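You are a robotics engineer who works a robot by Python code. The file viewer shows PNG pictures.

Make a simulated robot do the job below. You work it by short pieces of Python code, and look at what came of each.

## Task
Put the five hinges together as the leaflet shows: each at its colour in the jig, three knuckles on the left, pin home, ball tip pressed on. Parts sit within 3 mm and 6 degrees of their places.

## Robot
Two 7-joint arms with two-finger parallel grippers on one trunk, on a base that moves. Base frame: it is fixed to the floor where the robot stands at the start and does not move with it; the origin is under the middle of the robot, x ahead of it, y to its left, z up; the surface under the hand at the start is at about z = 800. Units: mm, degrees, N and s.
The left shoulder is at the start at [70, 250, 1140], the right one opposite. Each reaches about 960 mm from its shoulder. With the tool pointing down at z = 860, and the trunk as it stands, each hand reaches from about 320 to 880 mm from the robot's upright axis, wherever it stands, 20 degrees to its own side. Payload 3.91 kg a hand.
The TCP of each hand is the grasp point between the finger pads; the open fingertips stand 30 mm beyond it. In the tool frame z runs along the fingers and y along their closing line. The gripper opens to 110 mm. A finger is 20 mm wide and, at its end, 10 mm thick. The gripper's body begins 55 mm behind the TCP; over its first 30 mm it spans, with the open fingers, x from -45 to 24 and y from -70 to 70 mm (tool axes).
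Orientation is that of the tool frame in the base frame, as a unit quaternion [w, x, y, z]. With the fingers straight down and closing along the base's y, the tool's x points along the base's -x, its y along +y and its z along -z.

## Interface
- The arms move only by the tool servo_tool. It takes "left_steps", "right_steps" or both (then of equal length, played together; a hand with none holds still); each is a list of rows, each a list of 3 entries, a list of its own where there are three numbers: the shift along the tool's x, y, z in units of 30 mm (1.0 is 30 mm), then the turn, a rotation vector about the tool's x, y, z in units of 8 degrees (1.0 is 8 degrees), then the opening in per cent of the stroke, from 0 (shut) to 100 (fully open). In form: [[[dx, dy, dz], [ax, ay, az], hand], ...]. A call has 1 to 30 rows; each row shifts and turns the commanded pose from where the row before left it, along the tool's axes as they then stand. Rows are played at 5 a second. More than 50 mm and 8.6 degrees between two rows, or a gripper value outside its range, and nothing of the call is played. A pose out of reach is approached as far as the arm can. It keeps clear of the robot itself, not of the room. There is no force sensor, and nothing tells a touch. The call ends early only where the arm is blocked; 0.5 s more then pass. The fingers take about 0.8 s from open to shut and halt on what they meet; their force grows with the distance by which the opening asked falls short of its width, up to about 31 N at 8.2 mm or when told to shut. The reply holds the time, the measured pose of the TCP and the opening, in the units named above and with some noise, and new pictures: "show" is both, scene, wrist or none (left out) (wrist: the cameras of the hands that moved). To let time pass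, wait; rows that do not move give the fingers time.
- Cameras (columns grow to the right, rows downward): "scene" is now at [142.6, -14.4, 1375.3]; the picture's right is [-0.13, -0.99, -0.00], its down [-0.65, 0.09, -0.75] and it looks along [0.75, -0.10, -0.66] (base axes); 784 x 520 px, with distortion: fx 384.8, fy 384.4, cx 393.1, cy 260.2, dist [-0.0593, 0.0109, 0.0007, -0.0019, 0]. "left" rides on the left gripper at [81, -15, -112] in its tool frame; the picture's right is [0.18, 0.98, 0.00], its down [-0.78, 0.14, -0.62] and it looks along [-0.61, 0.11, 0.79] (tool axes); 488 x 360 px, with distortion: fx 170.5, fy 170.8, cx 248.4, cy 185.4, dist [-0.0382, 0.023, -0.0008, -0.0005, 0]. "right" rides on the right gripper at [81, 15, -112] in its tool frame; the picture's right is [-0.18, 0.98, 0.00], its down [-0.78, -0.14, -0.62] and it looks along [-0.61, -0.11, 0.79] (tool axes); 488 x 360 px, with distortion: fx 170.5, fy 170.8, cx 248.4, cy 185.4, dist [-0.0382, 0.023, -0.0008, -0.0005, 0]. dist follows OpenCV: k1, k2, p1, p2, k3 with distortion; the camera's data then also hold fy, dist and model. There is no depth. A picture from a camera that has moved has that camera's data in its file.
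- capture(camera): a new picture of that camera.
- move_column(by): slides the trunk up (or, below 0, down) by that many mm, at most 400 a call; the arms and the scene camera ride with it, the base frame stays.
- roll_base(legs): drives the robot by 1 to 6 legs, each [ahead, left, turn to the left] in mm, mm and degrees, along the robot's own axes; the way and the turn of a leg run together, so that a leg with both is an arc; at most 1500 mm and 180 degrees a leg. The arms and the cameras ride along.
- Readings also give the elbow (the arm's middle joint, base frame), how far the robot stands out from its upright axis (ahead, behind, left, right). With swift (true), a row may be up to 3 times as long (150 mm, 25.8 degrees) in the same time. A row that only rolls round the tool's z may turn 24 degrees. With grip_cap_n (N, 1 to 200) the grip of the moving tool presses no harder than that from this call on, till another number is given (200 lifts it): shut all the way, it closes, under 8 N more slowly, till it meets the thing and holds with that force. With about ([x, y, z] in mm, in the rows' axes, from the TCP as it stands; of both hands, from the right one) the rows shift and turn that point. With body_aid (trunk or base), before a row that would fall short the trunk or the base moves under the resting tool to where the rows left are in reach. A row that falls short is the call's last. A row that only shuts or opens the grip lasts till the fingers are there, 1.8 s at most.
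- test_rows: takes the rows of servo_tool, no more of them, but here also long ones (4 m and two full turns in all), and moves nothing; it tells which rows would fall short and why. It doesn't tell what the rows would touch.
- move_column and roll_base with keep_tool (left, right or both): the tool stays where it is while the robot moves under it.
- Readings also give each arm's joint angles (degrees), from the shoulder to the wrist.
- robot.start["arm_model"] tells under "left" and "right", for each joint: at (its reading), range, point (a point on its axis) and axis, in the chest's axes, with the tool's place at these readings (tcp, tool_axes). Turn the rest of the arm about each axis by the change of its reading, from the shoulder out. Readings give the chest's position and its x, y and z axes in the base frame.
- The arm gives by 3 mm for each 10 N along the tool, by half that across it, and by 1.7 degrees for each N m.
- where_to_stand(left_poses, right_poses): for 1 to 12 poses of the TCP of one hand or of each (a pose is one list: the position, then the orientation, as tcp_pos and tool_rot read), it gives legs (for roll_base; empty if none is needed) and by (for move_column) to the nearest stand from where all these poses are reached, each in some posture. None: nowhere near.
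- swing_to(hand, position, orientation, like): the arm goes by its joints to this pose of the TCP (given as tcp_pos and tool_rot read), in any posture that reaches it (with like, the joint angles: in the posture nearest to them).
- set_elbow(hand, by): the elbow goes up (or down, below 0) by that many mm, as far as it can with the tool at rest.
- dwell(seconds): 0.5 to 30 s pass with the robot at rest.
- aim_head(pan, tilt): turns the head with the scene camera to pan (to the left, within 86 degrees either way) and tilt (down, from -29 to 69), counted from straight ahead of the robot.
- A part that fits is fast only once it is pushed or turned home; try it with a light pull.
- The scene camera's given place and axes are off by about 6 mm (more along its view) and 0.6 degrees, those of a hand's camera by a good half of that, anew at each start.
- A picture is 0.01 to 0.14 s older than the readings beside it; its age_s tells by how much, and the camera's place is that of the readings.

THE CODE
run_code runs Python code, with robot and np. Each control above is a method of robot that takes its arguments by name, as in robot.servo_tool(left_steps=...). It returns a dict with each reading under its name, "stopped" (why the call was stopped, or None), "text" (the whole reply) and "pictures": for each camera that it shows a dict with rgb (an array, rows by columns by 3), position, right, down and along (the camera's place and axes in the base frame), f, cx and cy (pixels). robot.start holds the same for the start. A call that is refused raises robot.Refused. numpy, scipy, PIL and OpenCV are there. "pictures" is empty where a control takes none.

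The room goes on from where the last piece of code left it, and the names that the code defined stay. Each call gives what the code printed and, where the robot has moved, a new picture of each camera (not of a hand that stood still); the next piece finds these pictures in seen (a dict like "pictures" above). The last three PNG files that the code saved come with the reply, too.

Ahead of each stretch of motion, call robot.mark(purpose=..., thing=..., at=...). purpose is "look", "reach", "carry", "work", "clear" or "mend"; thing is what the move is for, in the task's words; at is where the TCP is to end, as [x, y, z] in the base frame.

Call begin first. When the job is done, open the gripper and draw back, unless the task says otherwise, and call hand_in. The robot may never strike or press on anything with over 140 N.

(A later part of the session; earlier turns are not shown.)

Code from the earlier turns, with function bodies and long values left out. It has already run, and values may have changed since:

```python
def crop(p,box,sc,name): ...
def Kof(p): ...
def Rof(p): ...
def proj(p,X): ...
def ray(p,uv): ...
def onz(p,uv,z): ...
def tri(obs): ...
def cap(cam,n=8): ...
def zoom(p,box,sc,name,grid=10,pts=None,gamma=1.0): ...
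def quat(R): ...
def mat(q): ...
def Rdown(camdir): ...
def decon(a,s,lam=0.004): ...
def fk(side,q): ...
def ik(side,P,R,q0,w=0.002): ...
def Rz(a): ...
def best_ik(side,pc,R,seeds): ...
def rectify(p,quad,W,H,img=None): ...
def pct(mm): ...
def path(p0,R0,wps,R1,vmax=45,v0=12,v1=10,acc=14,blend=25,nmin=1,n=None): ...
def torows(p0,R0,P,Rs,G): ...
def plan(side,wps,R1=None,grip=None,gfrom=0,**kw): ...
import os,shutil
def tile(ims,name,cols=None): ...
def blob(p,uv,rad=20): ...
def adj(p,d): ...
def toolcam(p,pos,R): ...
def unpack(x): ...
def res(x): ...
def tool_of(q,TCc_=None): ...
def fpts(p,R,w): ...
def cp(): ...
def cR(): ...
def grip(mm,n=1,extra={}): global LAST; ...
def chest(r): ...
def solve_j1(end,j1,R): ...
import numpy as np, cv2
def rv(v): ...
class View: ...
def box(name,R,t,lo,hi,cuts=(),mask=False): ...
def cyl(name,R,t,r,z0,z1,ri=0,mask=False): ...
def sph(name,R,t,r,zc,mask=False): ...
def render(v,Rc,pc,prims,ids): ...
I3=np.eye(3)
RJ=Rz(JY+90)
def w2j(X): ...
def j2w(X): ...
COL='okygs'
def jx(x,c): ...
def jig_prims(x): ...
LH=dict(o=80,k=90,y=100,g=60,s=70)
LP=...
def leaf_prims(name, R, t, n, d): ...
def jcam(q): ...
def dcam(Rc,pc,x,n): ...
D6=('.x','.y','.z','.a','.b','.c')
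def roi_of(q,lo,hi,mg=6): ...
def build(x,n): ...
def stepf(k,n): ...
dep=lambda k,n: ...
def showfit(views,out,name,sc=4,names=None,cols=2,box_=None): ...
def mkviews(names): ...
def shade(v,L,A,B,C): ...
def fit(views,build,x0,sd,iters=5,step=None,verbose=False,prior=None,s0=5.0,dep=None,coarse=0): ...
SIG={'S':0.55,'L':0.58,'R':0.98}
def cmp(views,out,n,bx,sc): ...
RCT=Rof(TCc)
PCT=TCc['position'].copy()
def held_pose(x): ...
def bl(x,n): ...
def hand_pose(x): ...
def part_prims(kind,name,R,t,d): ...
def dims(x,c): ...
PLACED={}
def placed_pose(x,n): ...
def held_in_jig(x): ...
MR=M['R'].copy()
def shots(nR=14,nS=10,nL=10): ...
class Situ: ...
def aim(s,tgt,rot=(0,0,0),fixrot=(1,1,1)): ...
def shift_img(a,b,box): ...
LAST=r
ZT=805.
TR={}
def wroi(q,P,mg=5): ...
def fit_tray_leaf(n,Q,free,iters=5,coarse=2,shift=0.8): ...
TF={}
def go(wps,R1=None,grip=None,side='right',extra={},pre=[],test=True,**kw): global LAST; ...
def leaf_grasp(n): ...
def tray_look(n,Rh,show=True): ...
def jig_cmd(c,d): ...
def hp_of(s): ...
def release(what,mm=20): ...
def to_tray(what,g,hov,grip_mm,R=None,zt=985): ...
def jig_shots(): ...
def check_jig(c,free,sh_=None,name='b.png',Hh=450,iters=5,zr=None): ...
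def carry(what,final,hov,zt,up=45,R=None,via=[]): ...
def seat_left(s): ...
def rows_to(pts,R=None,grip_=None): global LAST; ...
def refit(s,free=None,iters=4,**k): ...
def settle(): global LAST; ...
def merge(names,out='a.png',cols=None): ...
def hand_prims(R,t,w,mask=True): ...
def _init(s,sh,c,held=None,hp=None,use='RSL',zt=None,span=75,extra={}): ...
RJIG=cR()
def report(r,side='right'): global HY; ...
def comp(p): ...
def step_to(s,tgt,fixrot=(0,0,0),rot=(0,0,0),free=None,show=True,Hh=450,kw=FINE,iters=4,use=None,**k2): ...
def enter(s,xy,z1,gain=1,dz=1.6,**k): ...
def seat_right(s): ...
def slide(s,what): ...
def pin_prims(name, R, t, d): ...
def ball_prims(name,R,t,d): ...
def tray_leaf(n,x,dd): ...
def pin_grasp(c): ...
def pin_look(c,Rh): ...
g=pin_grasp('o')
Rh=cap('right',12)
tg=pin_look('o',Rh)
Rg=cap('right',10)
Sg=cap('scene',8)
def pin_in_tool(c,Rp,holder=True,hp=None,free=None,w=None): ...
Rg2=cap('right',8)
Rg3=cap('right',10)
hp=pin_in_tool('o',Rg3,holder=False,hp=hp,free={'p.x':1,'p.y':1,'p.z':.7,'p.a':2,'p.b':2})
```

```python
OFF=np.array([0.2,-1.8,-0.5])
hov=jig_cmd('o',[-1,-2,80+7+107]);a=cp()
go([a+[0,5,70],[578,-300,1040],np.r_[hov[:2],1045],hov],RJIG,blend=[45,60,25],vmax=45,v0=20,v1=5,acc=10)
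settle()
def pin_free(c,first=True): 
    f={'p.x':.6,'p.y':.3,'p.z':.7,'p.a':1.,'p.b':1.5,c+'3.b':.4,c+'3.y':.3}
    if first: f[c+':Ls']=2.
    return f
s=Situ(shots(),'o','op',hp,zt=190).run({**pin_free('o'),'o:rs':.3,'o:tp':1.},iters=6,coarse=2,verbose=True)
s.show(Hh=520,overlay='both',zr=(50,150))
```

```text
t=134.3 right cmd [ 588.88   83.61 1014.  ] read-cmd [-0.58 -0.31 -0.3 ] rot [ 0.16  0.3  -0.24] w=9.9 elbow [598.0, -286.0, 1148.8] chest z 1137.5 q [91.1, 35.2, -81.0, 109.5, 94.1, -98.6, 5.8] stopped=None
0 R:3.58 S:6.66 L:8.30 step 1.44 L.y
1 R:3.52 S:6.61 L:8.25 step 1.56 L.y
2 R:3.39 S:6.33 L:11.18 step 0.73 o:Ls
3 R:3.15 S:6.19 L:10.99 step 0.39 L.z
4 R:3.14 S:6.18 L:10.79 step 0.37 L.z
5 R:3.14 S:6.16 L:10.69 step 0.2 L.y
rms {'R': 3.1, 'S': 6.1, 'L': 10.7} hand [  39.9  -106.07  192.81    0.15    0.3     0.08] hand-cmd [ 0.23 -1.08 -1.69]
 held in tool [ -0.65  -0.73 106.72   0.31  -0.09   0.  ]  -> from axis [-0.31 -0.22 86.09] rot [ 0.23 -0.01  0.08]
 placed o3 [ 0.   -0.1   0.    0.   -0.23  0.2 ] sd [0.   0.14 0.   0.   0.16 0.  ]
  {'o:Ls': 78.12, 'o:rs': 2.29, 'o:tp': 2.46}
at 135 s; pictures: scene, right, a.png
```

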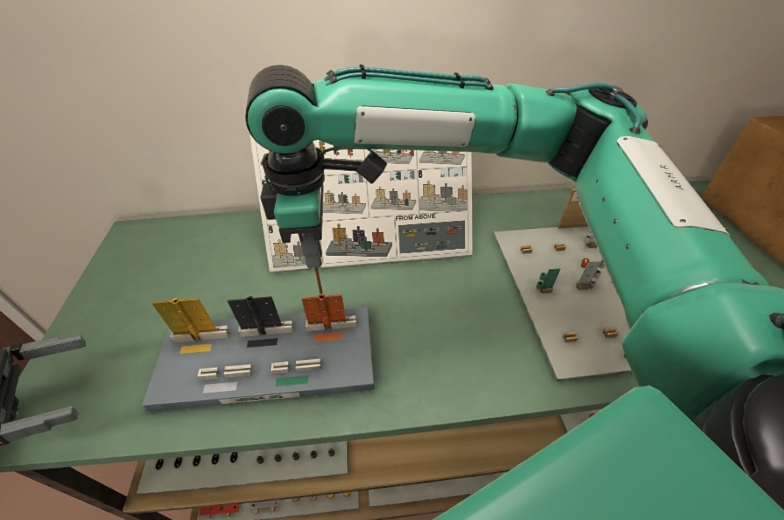

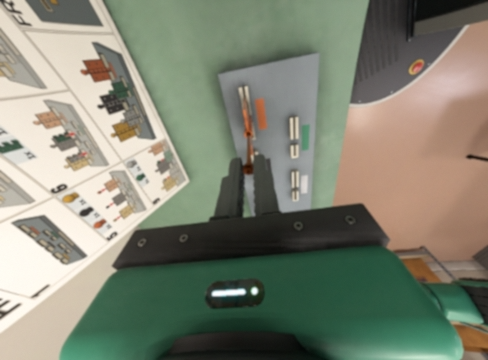

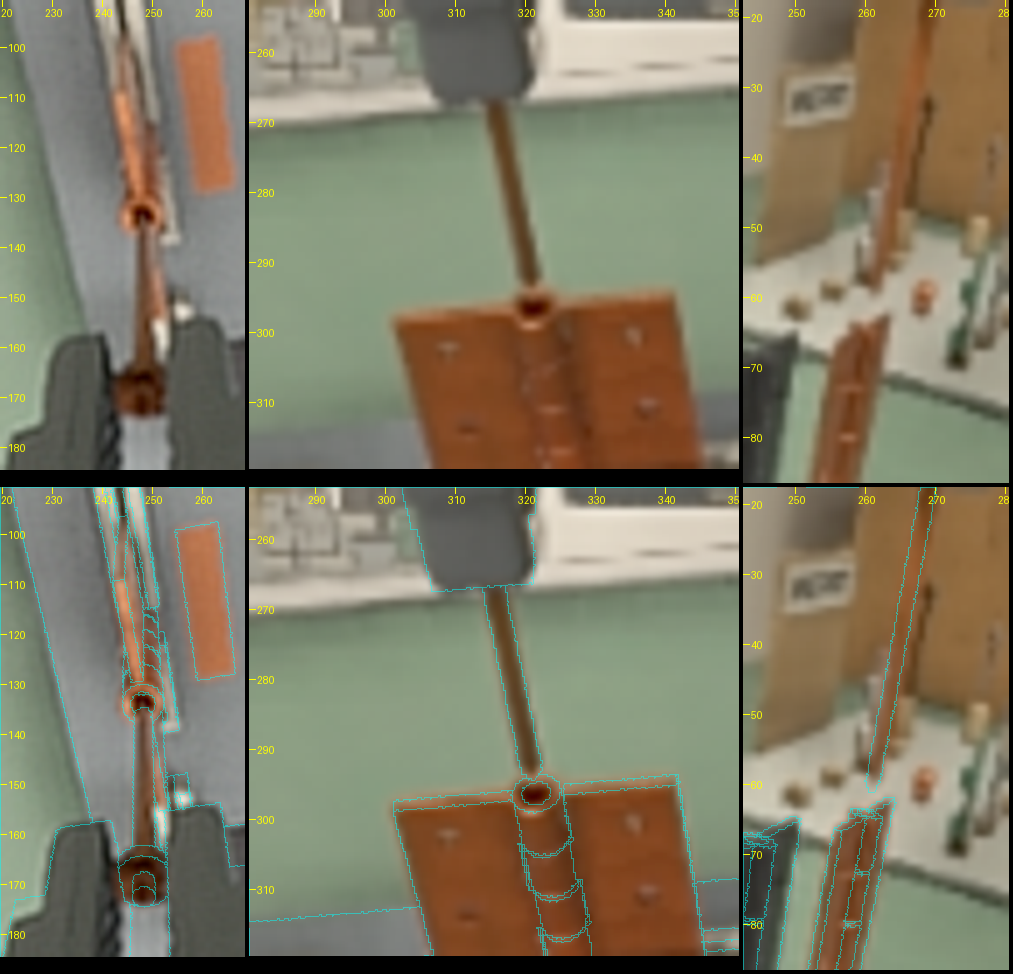

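```python
robot.mark(purpose='work',thing='orange pin',at=(cp()-[0,0,84]).round(1).tolist())
PLACED['o3']=[0,-0.1,0,0,-0.2,0.2]
def pin_step(s,z,xy=None,kw=dict(vmax=3,v0=2,v1=2,acc=1),show=True,free=None,fixrot=(0,0,0)):
    c=s.c;xy=s.err[:2] if xy is None else xy
    p,R=aim(s,[xy[0],xy[1],z],fixrot=fixrot);go([comp(p)],R,nmin=2,**kw)
    s2=Situ(shots(),c,s.held,hp_of(s),zt=max(z,0)+LH[c]+15).run(free or {'p.x':.3,'p.y':.15,'p.z':.5,'p.a':.7,'p.b':1.,c+'3.b':.5,c+'3.y':.3},iters=4,coarse=1)
    if show: s2.show(Hh=480,zr=(LH[c]*.5,max(z,0)+LH[c]+15))
    return s2
s=pin_step(s,71,[-0.1,-0.15])
```

```text
t=136.3 right cmd [589.09  83.68 998.91] read-cmd [ 1.01 -1.28 -0.11] rot [ 0.16  0.3  -0.24] w=9.9 elbow [598.5, -287.1, 1138.8] chest z 1137.5 q [89.7, 35.5, -81.7, 109.9, 92.6, -97.6, 5.6] stopped=None
rms {'R': 3.3, 'S': 6.2, 'L': 11.0} hand [  40.92 -107.    177.9     0.14    0.35    0.17] hand-cmd [ 1.04 -2.08 -1.52]
 held in tool [ -0.63  -0.69 106.61  -0.     0.01   0.  ]  -> from axis [ 0.08 -1.34 71.29] rot [0.13 0.35 0.17]
 placed o3 [ 0.   -0.6   0.    0.   -0.13  0.2 ] sd [0.   0.17 0.   0.   0.2  0.  ]
at 136 s; pictures: scene, right, a.png
```

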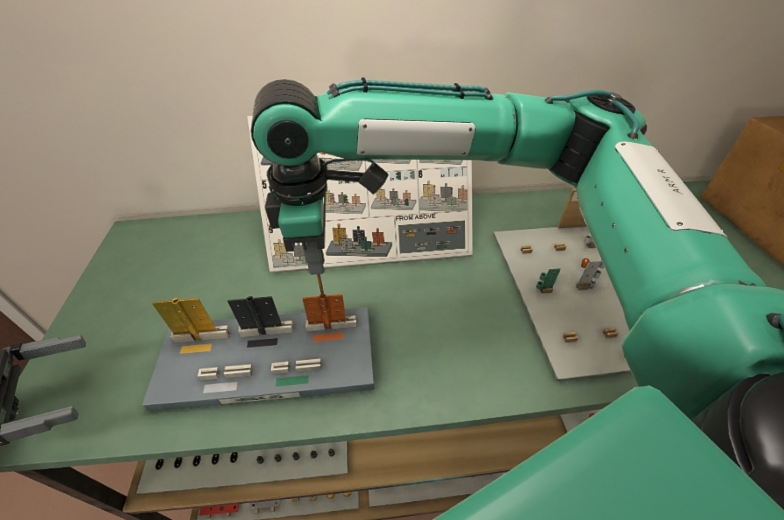

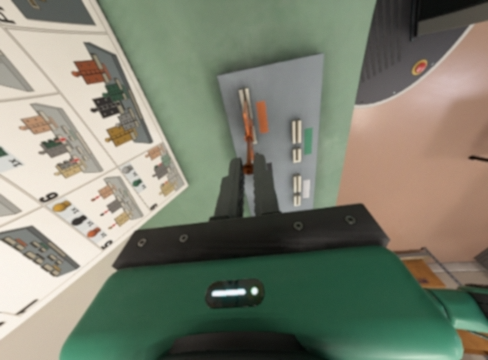

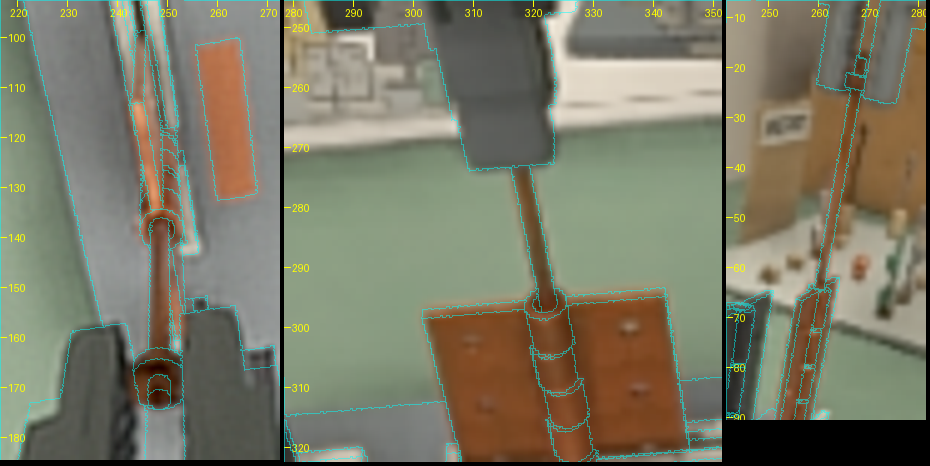

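```python
def feed(s,zs,xy,**k):
    for z in zs:
        z0=s.x['H.z']-w2j(s.sh['cmd'][0])[2];pz=s.x['p.z']
        RH,tH=hand_pose(s.x);R,t=held_in_jig(s.x);head=t+R@[0,0,LP[s.c]['Ls']]-s.ctr;mid=0.5*(head[:2]+s.err[:2])
        d=np.array(xy)-mid;d[np.abs(d)<0.3]=0
        s=pin_step(s,z,s.err[:2]+d,show=False,kw=dict(vmax=5,v0=3,v1=3,acc=1))
        if s.err[2]>z+1.8 or s.x['p.z']<pz-1.5: print('held up');break
    s.show(Hh=480,zr=(LH[s.c]*.4,max(s.err[2],0)+LH[s.c]+15));return s
s=feed(s,[56,40,24,9],[-0.05,-0.2])
```

```text
t=137.6 right cmd [588.91  84.91 983.63] read-cmd [ 1.29 -1.61  0.07] rot [ 0.16  0.3  -0.24] w=9.9 elbow [597.5, -286.1, 1131.8] chest z 1137.5 q [88.5, 35.4, -82.4, 109.9, 91.2, -96.6, 5.7] stopped=None
rms {'R': 3.4, 'S': 5.6, 'L': 11.1} hand [  40.98 -105.73  163.54    0.23    0.42    0.15] hand-cmd [ 1.3  -2.04 -0.59]
 held in tool [ -0.67  -0.64 106.53  -0.16   0.19   0.  ]  -> from axis [-0.29 -0.14 57.  ] rot [0.04 0.58 0.15]
 placed o3 [ 0.   -0.18  0.    0.   -0.19  0.2 ] sd [0.   0.14 0.   0.   0.17 0.  ]
t=139.1 right cmd [588.91  84.91 966.62] read-cmd [ 0.49  0.39 -1.22] rot [ 0.24  0.21 -0.24] w=9.9 elbow [596.6, -288.6, 1122.0] chest z 1137.5 q [86.9, 35.6, -83.2, 110.2, 89.4, -95.4, 5.5] stopped=None
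rms {'R': 3.6, 'S': 5.4, 'L': 10.5} hand [  40.62 -106.34  145.96    0.21    0.42    0.15] hand-cmd [ 0.93 -2.65 -1.17]
 held in tool [ -0.68  -0.6  106.46  -0.41   0.28   0.  ]  -> from axis [-1.09 -0.93 39.5 ] rot [-0.07  0.83  0.16]
 placed o3 [ 0.   -0.37  0.    0.   -0.26  0.2 ] sd [0.   0.15 0.   0.   0.18 0.  ]
t=140.3 right cmd [589.23  85.59 951.13] read-cmd [ 0.47  0.41 -0.83] rot [ 0.16  0.3  -0.24] w=9.9 elbow [596.0, -285.0, 1113.8] chest z 1137.5 q [85.6, 35.4, -83.9, 110.0, 87.9, -94.4, 5.5] stopped=None
rms {'R': 3.6, 'S': 5.1, 'L': 10.1} hand [  40.83 -104.59  130.94    0.09    0.44    0.16] hand-cmd [ 0.84 -1.58 -0.69]
 held in tool [ -0.69  -0.6  106.38  -0.41   0.35   0.  ]  -> from axis [-0.91  0.51 24.55] rot [-0.26  0.85  0.16]
 placed o3 [ 0.   -0.21  0.    0.   -0.28  0.2 ] sd [0.   0.15 0.   0.   0.2  0.  ]
t=141.6 right cmd [589.22  85.14 935.57] read-cmd [ 0.88 -0.34 -1.27] rot [ 0.16  0.3  -0.24] w=9.9 elbow [597.0, -288.4, 1110.2] chest z 1138.9 q [84.5, 35.6, -85.3, 110.1, 86.3, -92.8, 5.4] stopped=None
rms {'R': 3.7, 'S': 5.0, 'L': 9.4} hand [  40.84 -105.37  115.51    0.13    0.47    0.06] hand-cmd [ 0.85 -1.91 -0.57]
 held in tool [ -0.69  -0.6  106.38  -0.4    0.31   0.  ]  -> from axis [-0.94 -0.14  9.13] rot [-0.18  0.87  0.06]
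 placed o3 [ 0.   -0.07  0.    0.   -0.03  0.2 ] sd [0.   0.16 0.   0.   0.25 0.  ]
at 142 s; pictures: scene, right, a.png
```

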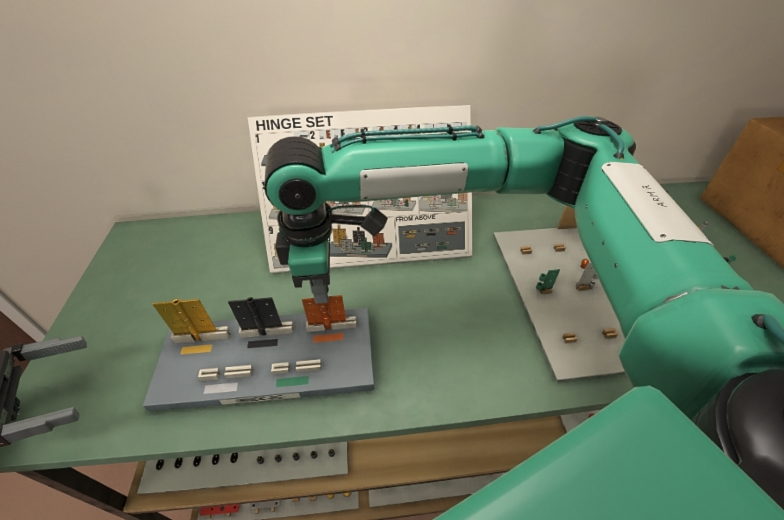

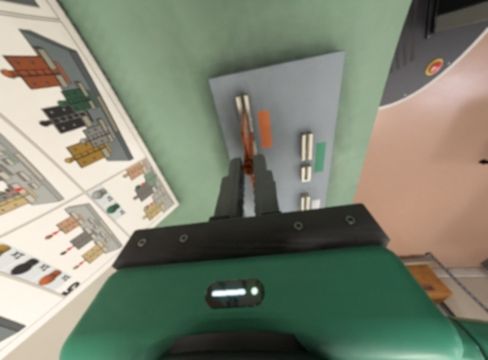

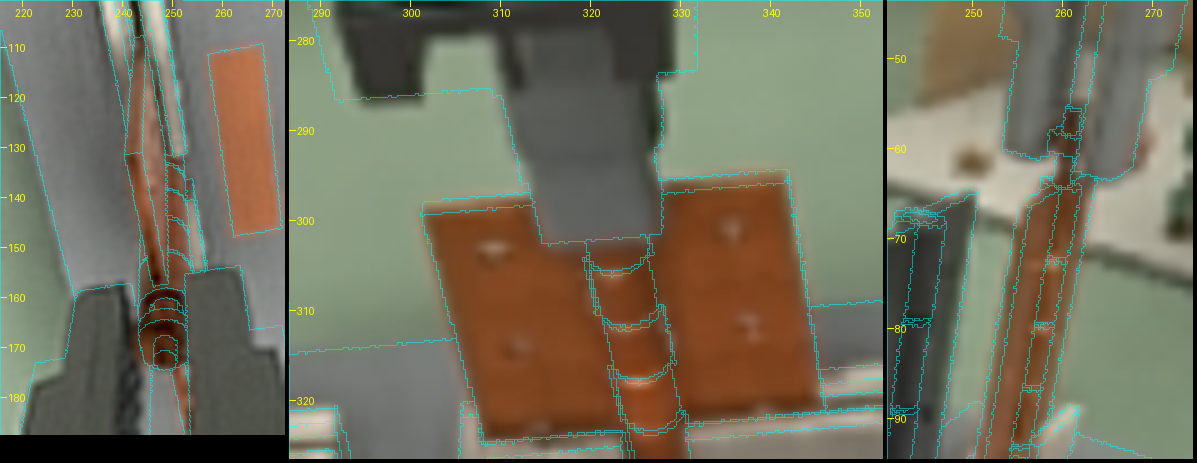

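```python
go([cp()+[0,0,110.7-s.x['H.z']]],vmax=3,v0=2,v1=1.5,acc=1,nmin=2)
Rb=cap('right',10)
grip(17)
settle()
sh=shots()
PLACED['op']=[0,-0.1,2.5,0,0,0];PLACED['o3']=[0,-0.15,0,0,-0.15,0.2]
s=Situ(sh,'o',None,zt=100).run({'op.x':.5,'op.y':.5,'op.z':2.5,'o3.b':.4},iters=5,coarse=1)
s.show('z.png',Hh=420,zr=(60,100),overlay='both')
tile([zoom(decon(r_['f32'],1.,0.002),(234,150,262,180),14,None,gamma=.7) for r_ in(Rb,sh['R'])],'t.png',1);merge(['z.png','t.png'])
```

```text
t=142.5 right cmd [589.22  85.14 930.77] read-cmd [ 0.98 -0.74  1.43] rot [ 0.24  0.21 -0.24] w=9.9 elbow [597.5, -287.4, 1107.6] chest z 1139.0 q [84.2, 35.6, -85.5, 110.2, 85.9, -92.5, 5.4] stopped=None
t=143.0 right cmd [589.22  85.14 930.77] read-cmd [-0.22 -1.34 -0.37] rot [ 0.16  0.3  -0.24] w=16.6 elbow [595.6, -287.3, 1105.6] chest z 1138.8 q [84.1, 35.6, -85.5, 110.2, 85.9, -92.5, 5.5] stopped=None
rms {'R': 3.5, 'S': 5.0, 'L': 9.6} hand [  39.92 -105.63  111.11    0.19    0.43    0.07] hand-cmd [-0.07 -2.17 -0.16]
 placed o3 [ 0.   -0.15  0.    0.   -0.02  0.2 ] sd [0.   0.   0.   0.   0.19 0.  ]
 placed op [-0.14 -0.1   2.36  0.    0.    0.  ] sd [0.31 0.45 0.98 0.   0.   0.  ]
at 144 s; pictures: scene, right, a.png
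```

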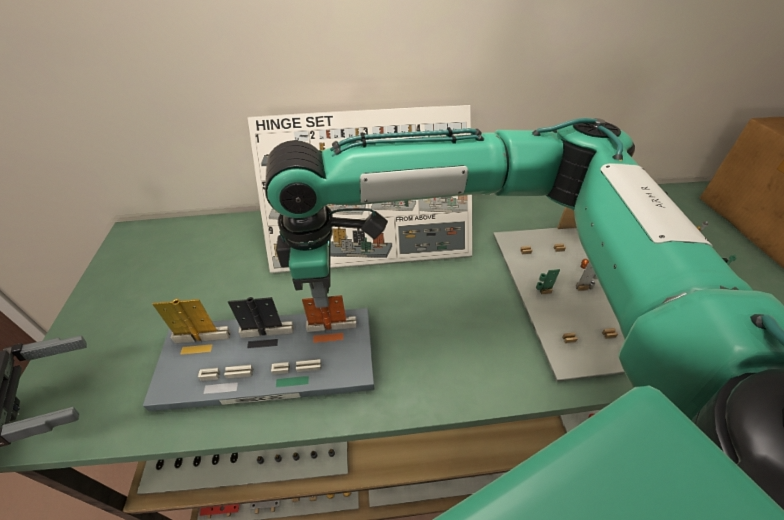

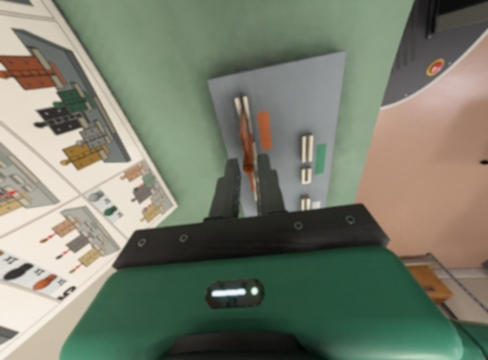

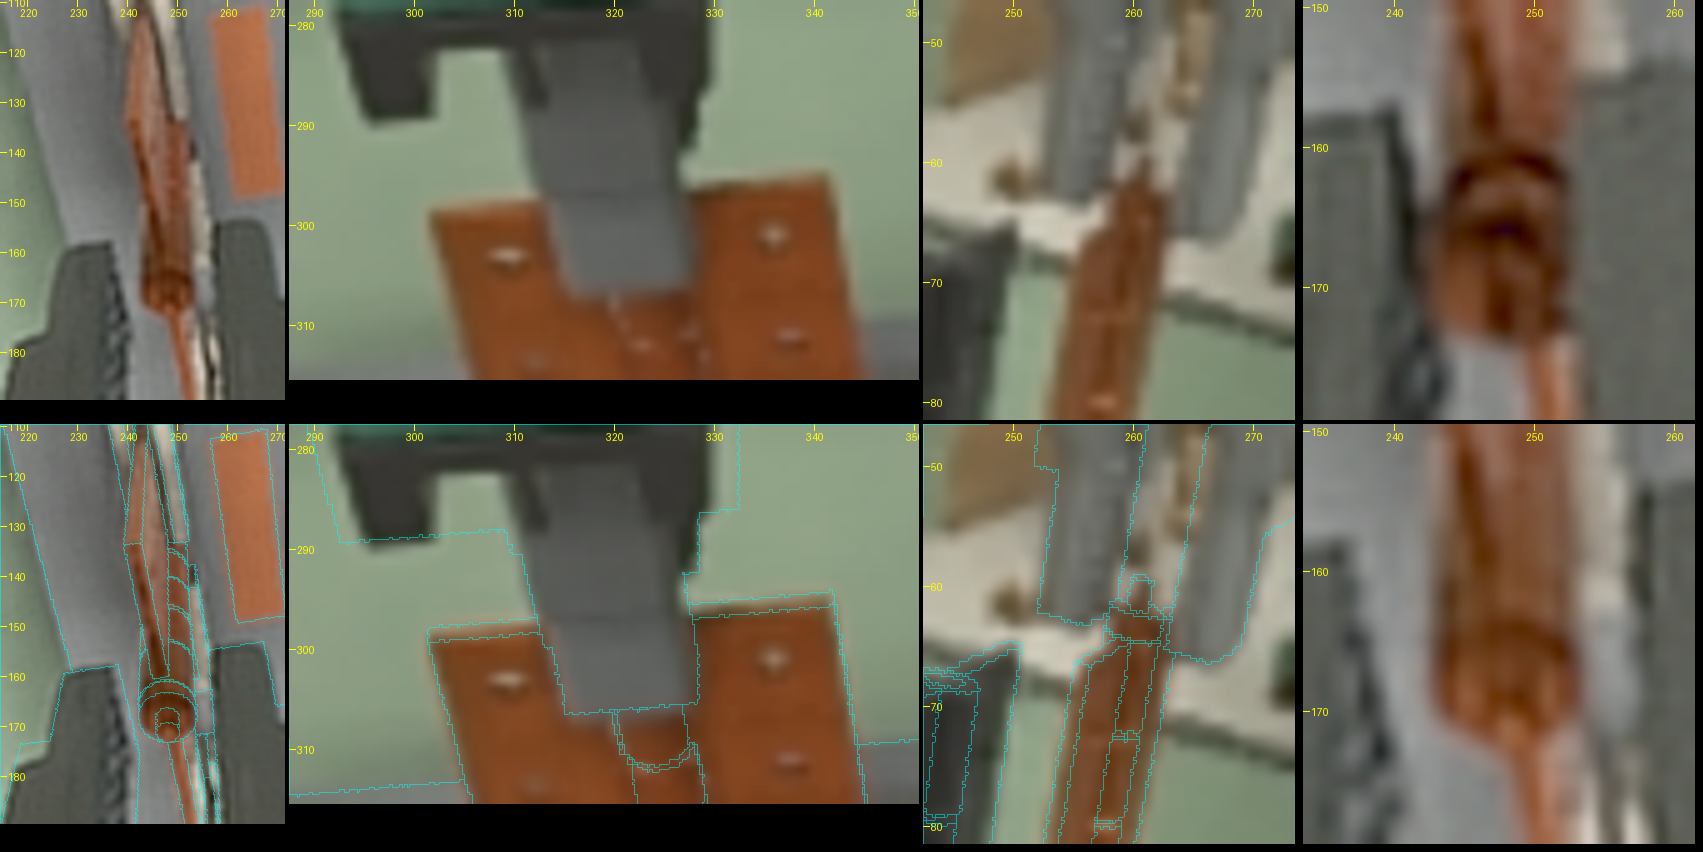

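```python
PLACED['op']=[-0.1,-0.1,1.8,0,0,0];PLACED['o3']=[0,-0.15,0,0,-0.05,0.2]
RJIG=RJ@rv([0,-0.2,0])@RJ.T@RJIG
g=pin_grasp('k');to_tray('black pin',g,g+[0,0,20],26,zt=995)
settle()
Rh=cap('right',12);S_kp=Rh
tg=pin_look('k',Rh)
sj=check_jig('o',{'o3.y':.4,'o3.b':.5,'op.z':2.,'op.y':.5,'op.x':.5},name='y.png',zr=(50,100))
merge(['t.png','y.png'])
```

```text
t=148.9 right cmd [ 745.19 -625.05  943.  ] read-cmd [-1.49 -0.15 -0.9 ] rot [0.   0.16 0.  ] w=25.7 elbow [374.8, -565.9, 1138.1] chest z 1142.3 q [74.6, 88.2, -75.0, 61.6, 89.8, -89.4, -95.2] stopped=None
kp {'R': 3.9} {'t.x': 745.71, 't.y': -623.48, 't.a': -0.25, 't.b': 0.01, 't.z': 804.93}
hand-cmd [-1.9   0.12 -0.8 ] move [  2.43   1.84 -19.27]
rms {'S': 5.2, 'L': 10.9} hand [ 206.88 -810.63  122.7     0.1     0.24   -0.22] hand-cmd [-1.9   0.08 -0.8 ]
 placed o3 [ 0.   -0.41  0.    0.   -0.38  0.2 ] sd [0.   0.15 0.   0.   0.22 0.  ]
 placed op [-0.45 -0.02  2.01  0.    0.    0.  ] sd [0.34 0.32 0.51 0.   0.   0.  ]
at 149 s; pictures: scene, right, a.png
```

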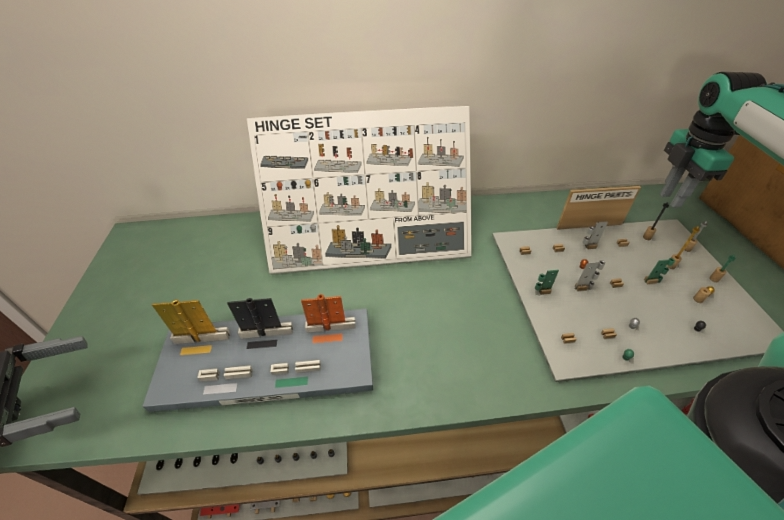

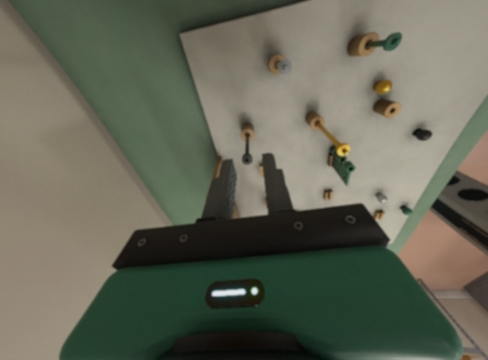

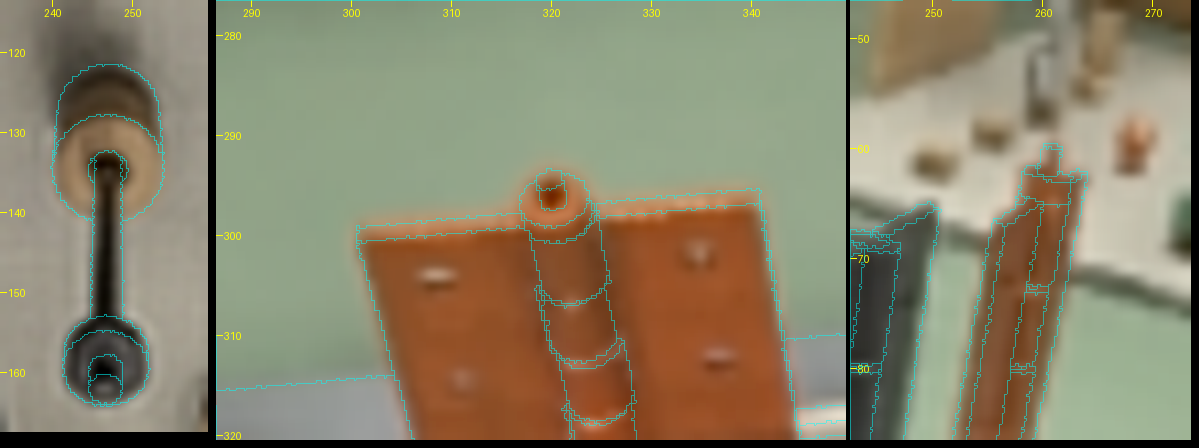

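```python
def take_pin(c,tg,what,via):
    go([comp(tg+[0,0,-0.5])],vmax=8,v0=6,v1=3,acc=3)
    hp=pin_in_tool(c,cap('right',10));os.rename('t.png','z.png')
    if abs(hp[1]+0.6)>4 or abs(hp[0])>5: raise RuntimeError('look again')
    if abs(hp[1]+0.6)>0.9: rows_to([comp(cp()+cR()@[0,hp[1]+0.6,0])],grip_=16)
    grip(0)
    if not 8<LAST['right_gripper_width']<11.5: raise RuntimeError('grip')
    hp=pin_in_tool(c,cap('right',8));os.remove('t.png')
    H=LH[c];hov=jig_cmd(c,[-0.6,hp[0],H+7+hp[2]]);a=cp()
    robot.mark(purpose='carry',thing=what,at=jig_cmd(c,[0,0,H+31]).round(1).tolist())
    go([a+[0,0,42]],vmax=20,v0=5,v1=15,acc=6)
    hp=pin_in_tool(c,cap('right',10),holder=False,hp=hp,free={'p.x':.7,'p.y':.5,'p.z':.5,'p.a':2,'p.b':2})
    zt=max(hov[2]+25,hp[2]+945)
    go([np.r_[a[:2]+[0,5],max(zt-10,a[2]+70)]]+[np.r_[v,zt] for v in via]+[np.r_[hov[:2],zt],hov],RJIG,blend=[40]+[60]*len(via)+[22],vmax=48,v0=20,v1=5,acc=11)
    settle()
    s=Situ(shots(),c,c+'p',hp,zt=2*H+30).run(pin_free(c,False),iters=6,coarse=2)
    s.show('y.png',Hh=480,overlay='both',zr=(H-25,2*H));merge(['y.png','z.png','t.png'])
    return s
s=take_pin('k',tg,'black pin',[[640,-250]])
```

```text
t=150.4 right cmd [ 747.22 -624.13  923.23] read-cmd [-1.32 -1.37 -0.93] rot [0.08 0.08 0.  ] w=25.7 elbow [380.1, -560.8, 1136.7] chest z 1142.3 q [72.6, 87.5, -76.0, 60.6, 91.1, -86.6, -95.6] stopped=None
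pin [ -1.18   0.7  116.5    0.1    0.33   0.  ] tip [ -0.59   0.51 116.51] head underside [-1.1   0.68 28.51] rms 3.7272600746879427 {} {'p.x': 0.57, 'p.y': 0.14, 'p.z': 0.81, 'p.a': 0.12, 'p.b': 0.23}
t=151.0 right cmd [ 746.57 -624.12  923.23] read-cmd [-0.97 -1.88 -1.43] rot [ 0.    0.16 -0.48] w=15.6 elbow [375.8, -560.5, 1137.1] chest z 1142.3 q [72.5, 87.5, -76.0, 60.6, 91.2, -86.6, -95.1] stopped=None
t=151.6 right cmd [ 746.57 -624.12  923.23] read-cmd [-0.47 -1.38 -1.13] rot [ 0.    0.16 -0.48] w=9.7 elbow [382.8, -562.8, 1136.4] chest z 1142.3 q [72.5, 87.4, -75.9, 60.6, 91.1, -86.8, -95.1] stopped=None
pin [ -1.14  -0.33 116.67  -0.16   0.37   0.  ] tip [ -0.49  -0.04 116.68] head underside [-1.06 -0.29 28.68] rms 3.8987623706912626 {} {'p.x': 0.61, 'p.y': 0.3, 'p.z': 0.97, 'p.a': 0.2, 'p.b': 0.27}
t=152.9 right cmd [ 746.57 -624.12  965.23] read-cmd [-0.57 -2.08 -1.83] rot [ 0.    0.16 -0.48] w=9.7 elbow [378.3, -561.4, 1140.1] chest z 1142.3 q [75.7, 87.4, -72.3, 60.6, 87.9, -92.8, -95.1] stopped=None
pin [ -1.26  -0.31 116.66   0.08  -0.85   0.  ] tip [ -2.76  -0.45 116.63] head underside [-1.46 -0.33 28.64] rms 4.879765990003281 {} {'p.x': 0.4, 'p.y': 0.4, 'p.z': 0.46, 'p.a': 0.15, 'p.b': 0.31}
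t=158.6 right cmd [ 591.28  194.26 1033.67] read-cmd [ 1.52 -1.56  0.13] rot [ 0.    0.17 -0.4 ] w=9.7 elbow [604.3, -175.4, 1169.8] chest z 1139.5 q [94.0, 19.5, -82.4, 94.3, 94.4, -98.6, 6.8] stopped=None
rms {'R': 3.2, 'S': 4.2, 'L': 10.0} hand [ 41.5    2.12 213.85  -0.02   0.06  -0.13] hand-cmd [ 1.42 -3.56 -0.32]
 held in tool [ -0.8   -0.08 115.88  -0.04  -0.16   0.  ]  -> from axis [ 0.53 -1.86 97.97] rot [ 0.14  0.09 -0.13]
 placed k3 [-0.15  0.14  0.    0.   -0.17 -1.  ] sd [0.   0.14 0.   0.   0.13 0.  ]
at 159 s; pictures: scene, right, a.png
```

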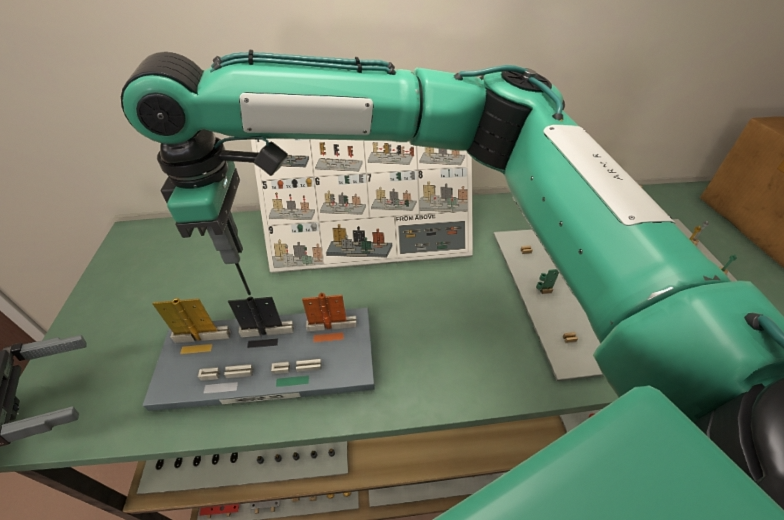

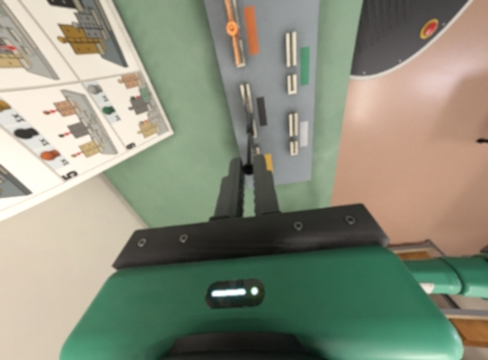

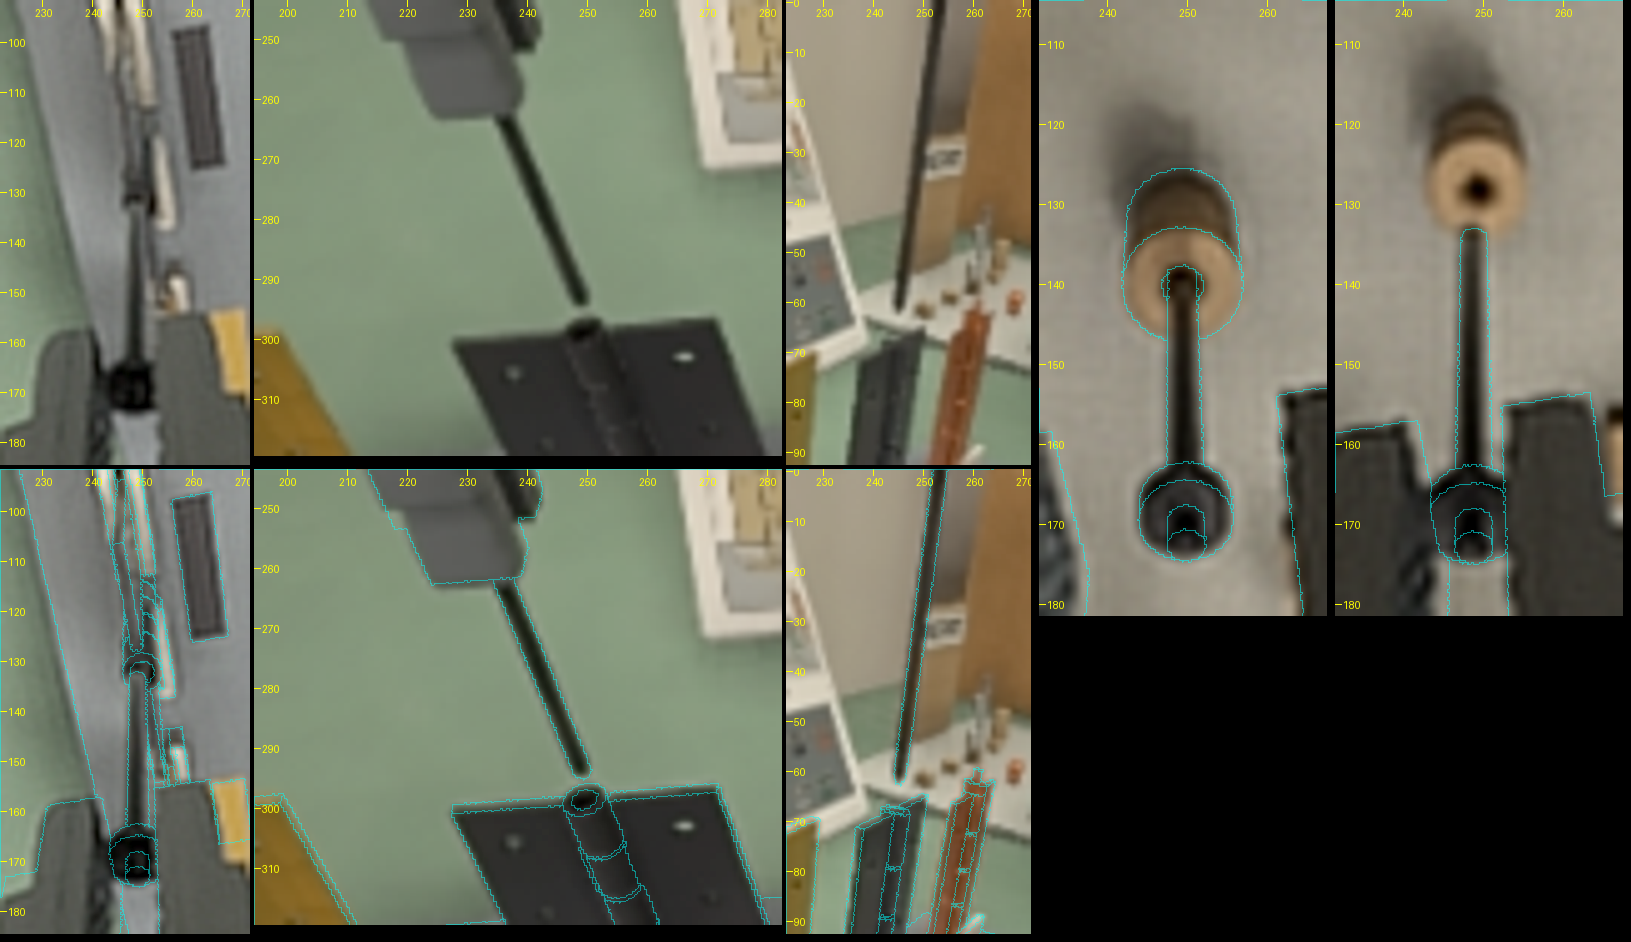

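```python
def top_xy(s):
    c=s.c;R,t=placed_pose(s.x,c+'3');return (t+R@[0,0,LH[c]]-s.ctr)[:2]
def insert_pin(s,what):
    c=s.c;H=LH[c];robot.mark(purpose='work',thing=what,at=(cp()-[0,0,s.err[2]-4.5]).round(1).tolist())
    tp=top_xy(s)
    if np.linalg.norm(s.err[:2]-tp)>0.6:
        s=pin_step(s,H+1.5,tp,show=False);tp=0.5*(tp+top_xy(s))
        if np.linalg.norm(s.err[:2]-tp)>1.5: s.show(Hh=480,zr=(H-25,2*H));return s,False
    d=tp-s.err[:2];d[np.abs(d)<0.3]=0
    p=comp(aim(s,[*(s.err[:2]+d),s.err[2]],fixrot=(0,0,0))[0]);z0=s.err[2]
    rows_to([p-[0,0,z] for z in np.r_[0.5,np.linspace(2.5,z0-(H-9),5)]])
    s=Situ(shots(),c,s.held,hp_of(s),zt=2*H+5).run({'p.x':.3,'p.y':.15,'p.z':.5,'p.a':.7,'p.b':1.,c+'3.b':.5,c+'3.y':.3},iters=4,coarse=1)
    if s.err[2]>H-7 or abs(s.rot[:2]).max()>2.5: s.show(Hh=480,zr=(H-25,2*H));return s,False
    s=feed(s,[0.68*H,0.38*H,0.1*H],0.7*tp)
    return s,s.err[2]<0.1*H+1.8
s,ok=insert_pin(s,'black pin');print(ok)
```

```text
t=160.0 right cmd [ 590.36  196.27 1027.21] read-cmd [-0.26 -1.87  0.59] rot [ 0.    0.17 -0.4 ] w=9.7 elbow [603.9, -175.2, 1164.1] chest z 1139.5 q [93.5, 19.1, -82.6, 94.3, 93.9, -98.2, 7.1] stopped=None
rms {'R': 3.2, 'S': 4.2, 'L': 10.0} hand [ 39.11   5.21 207.54  -0.01  -0.02  -0.16] hand-cmd [-0.01 -2.47 -0.17]
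 held in tool [ -0.72  -0.06 115.87   0.11  -0.16   0.  ]  -> from axis [-1.46  1.16 91.67] rot [ 0.15 -0.13 -0.16]
 placed k3 [-0.15  0.08  0.    0.   -0.2  -1.  ] sd [0.   0.14 0.   0.   0.14 0.  ]
t=161.6 right cmd [ 590.86  195.74 1016.54] read-cmd [ 1.64 -1.14 -0.14] rot [ 0.    0.33 -0.4 ] w=9.7 elbow [601.6, -177.7, 1158.8] chest z 1139.5 q [92.7, 19.4, -83.1, 94.7, 93.0, -97.5, 7.1] stopped=None
rms {'R': 3.1, 'S': 4.2, 'L': 10.2} hand [ 40.33   4.21 196.64  -0.04   0.19  -0.06] hand-cmd [ 0.7  -2.95 -0.4 ]
 held in tool [ -0.67   0.05 115.8    0.06  -0.06   0.  ]  -> from axis [-0.85 -0.12 80.83] rot [ 0.02  0.12 -0.06]
 placed k3 [-0.15  0.05  0.    0.   -0.27 -1.  ] sd [0.   0.14 0.   0.   0.13 0.  ]
t=163.4 right cmd [591.08 195.74 996.9 ] read-cmd [ 0.92 -1.64 -0.1 ] rot [ 0.    0.33 -0.4 ] w=9.7 elbow [606.9, -179.3, 1147.0] chest z 1139.5 q [91.0, 19.5, -83.9, 95.1, 91.4, -96.3, 7.1] stopped=None
rms {'R': 3.3, 'S': 4.2, 'L': 10.1} hand [ 40.8    4.09 176.52  -0.03   0.31  -0.11] hand-cmd [ 0.95 -3.07 -0.88]
 held in tool [ -0.71   0.09 115.75  -0.03   0.01   0.  ]  -> from axis [-0.86 -0.29 60.77] rot [-0.03  0.35 -0.11]
 placed k3 [-0.15 -0.    0.    0.   -0.1  -1.  ] sd [0.   0.14 0.   0.   0.13 0.  ]
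t=165.1 right cmd [591.09 195.91 970.33] read-cmd [ 1.21  0.79 -0.53] rot [ 0.    0.33 -0.4 ] w=9.7 elbow [609.0, -174.8, 1135.7] chest z 1139.5 q [88.9, 19.5, -85.1, 95.1, 89.3, -94.6, 6.9] stopped=None
rms {'R': 3.4, 'S': 4.2, 'L': 10.1} hand [ 41.38   5.33 151.19  -0.1    0.27  -0.04] hand-cmd [ 1.53 -2.    0.36]
 held in tool [ -0.63   0.1  115.68   0.18   0.24   0.  ]  -> from axis [ 0.19  0.29 35.51] rot [-0.35  0.09 -0.04]
 placed k3 [-0.15  0.08  0.    0.    0.21 -1.  ] sd [0.   0.14 0.   0.   0.12 0.  ]
t=166.8 right cmd [590.8  195.67 943.82] read-cmd [-1.5  -0.67 -0.62] rot [ 0.    0.33 -0.4 ] w=9.7 elbow [606.1, -177.5, 1124.3] chest z 1139.6 q [87.3, 19.8, -87.1, 95.5, 87.5, -92.2, 7.1] stopped=None
rms {'R': 3.6, 'S': 4.2, 'L': 8.4} hand [ 39.81   4.29 123.33   0.     0.13  -0.13] hand-cmd [ 0.24 -2.8  -0.99]
 held in tool [ -0.63   0.1  115.67   0.19   0.25   0.  ]  -> from axis [-1.1  -0.54  7.66] rot [-0.25 -0.05 -0.13]
 placed k3 [-0.15  0.08  0.    0.   -0.25 -1.  ] sd [0.   0.15 0.   0.   0.16 0.  ]
True
at 167 s; pictures: scene, right, a.png
```

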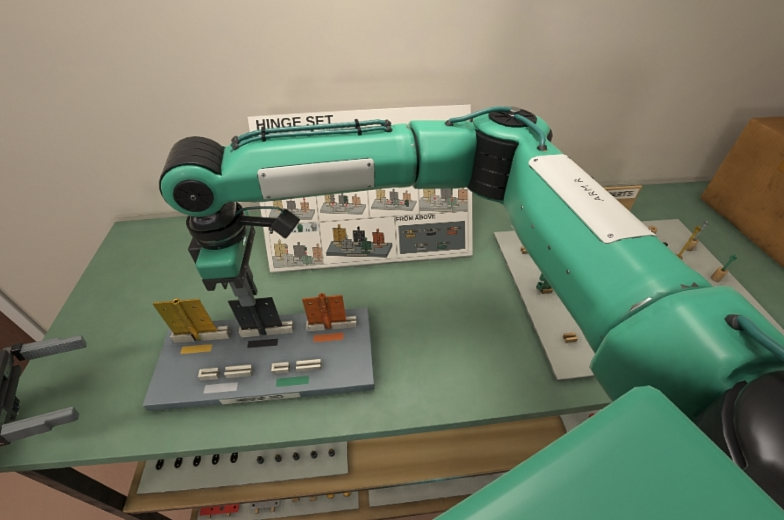

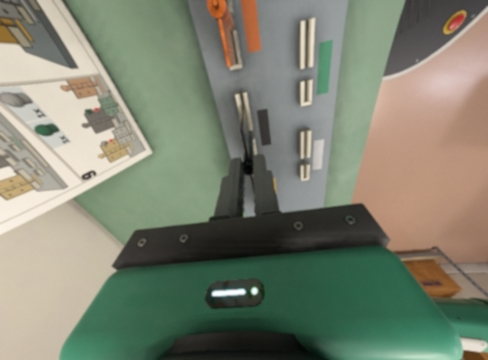

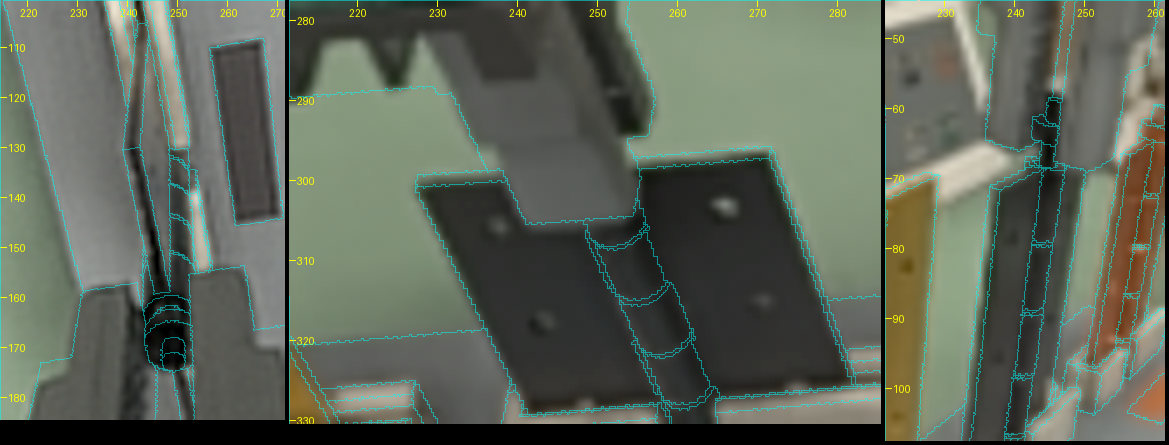

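```python
def drop_pin(s,what):
    c=s.c;go([cp()+[0,0,LH[c]+30.7-s.x['H.z']]],vmax=3,v0=2,v1=1.5,acc=1,nmin=2)
    release(what,17);PLACED[c+'p']=[-0.2,PLACED[c+'3'][1],1.9,0,0,0]
drop_pin(s,'black pin')
g=pin_grasp('y');to_tray('gold pin',g,g+[0,0,20],26,zt=1000)
settle()
Rh=cap('right',12);S_yp=Rh
tg=pin_look('y',Rh)
sj=check_jig('k',{'k3.y':.4,'k3.b':.5,'kp.z':2.,'kp.y':.5,'kp.x':.5},name='y.png',zr=(60,110))
merge(['t.png','y.png'])
```

```text
t=167.4 right cmd [590.8  195.67 941.19] read-cmd [ 0.9   0.83 -0.09] rot [ 0.08  0.42 -0.4 ] w=9.7 elbow [604.4, -177.8, 1121.6] chest z 1139.7 q [87.2, 19.7, -87.2, 95.4, 87.4, -92.1, 6.9] stopped=None
t=168.2 right cmd [590.8  195.67 941.19] read-cmd [ 1.3  -1.27  1.01] rot [-0.16  0.01 -0.08] w=16.6 elbow [604.4, -177.8, 1121.6] chest z 1139.6 q [87.2, 19.7, -87.3, 95.5, 87.2, -92.1, 6.8] stopped=None
t=173.8 right cmd [ 655.5  -622.97  953.  ] read-cmd [ 0.7  -0.93 -1.7 ] rot [-0.08 -0.08  0.17] w=25.4 elbow [283.6, -594.4, 1152.1] chest z 1141.3 q [83.1, 102.1, -84.6, 80.3, 91.7, -88.8, -90.3] stopped=None
yp {'R': 4.2} {'t.x': 655.71, 't.y': -621.54, 't.a': -0.26, 't.b': -0.03, 't.z': 805.32}
hand-cmd [-0.06  0.62 -0.96] move [  0.23   1.26 -18.72]
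rms {'S': 4.7, 'L': 10.2} hand [ 119.   -809.64  132.54    0.1     0.08   -0.25] hand-cmd [-0.07  0.62 -0.96]
 placed k3 [-0.15 -0.07  0.    0.    0.01 -1.  ] sd [0.   0.15 0.   0.   0.15 0.  ]
 placed kp [-0.91 -0.12  2.19  0.    0.    0.  ] sd [0.27 0.25 0.26 0.   0.   0.  ]
at 174 s; pictures: scene, right, a.png
```

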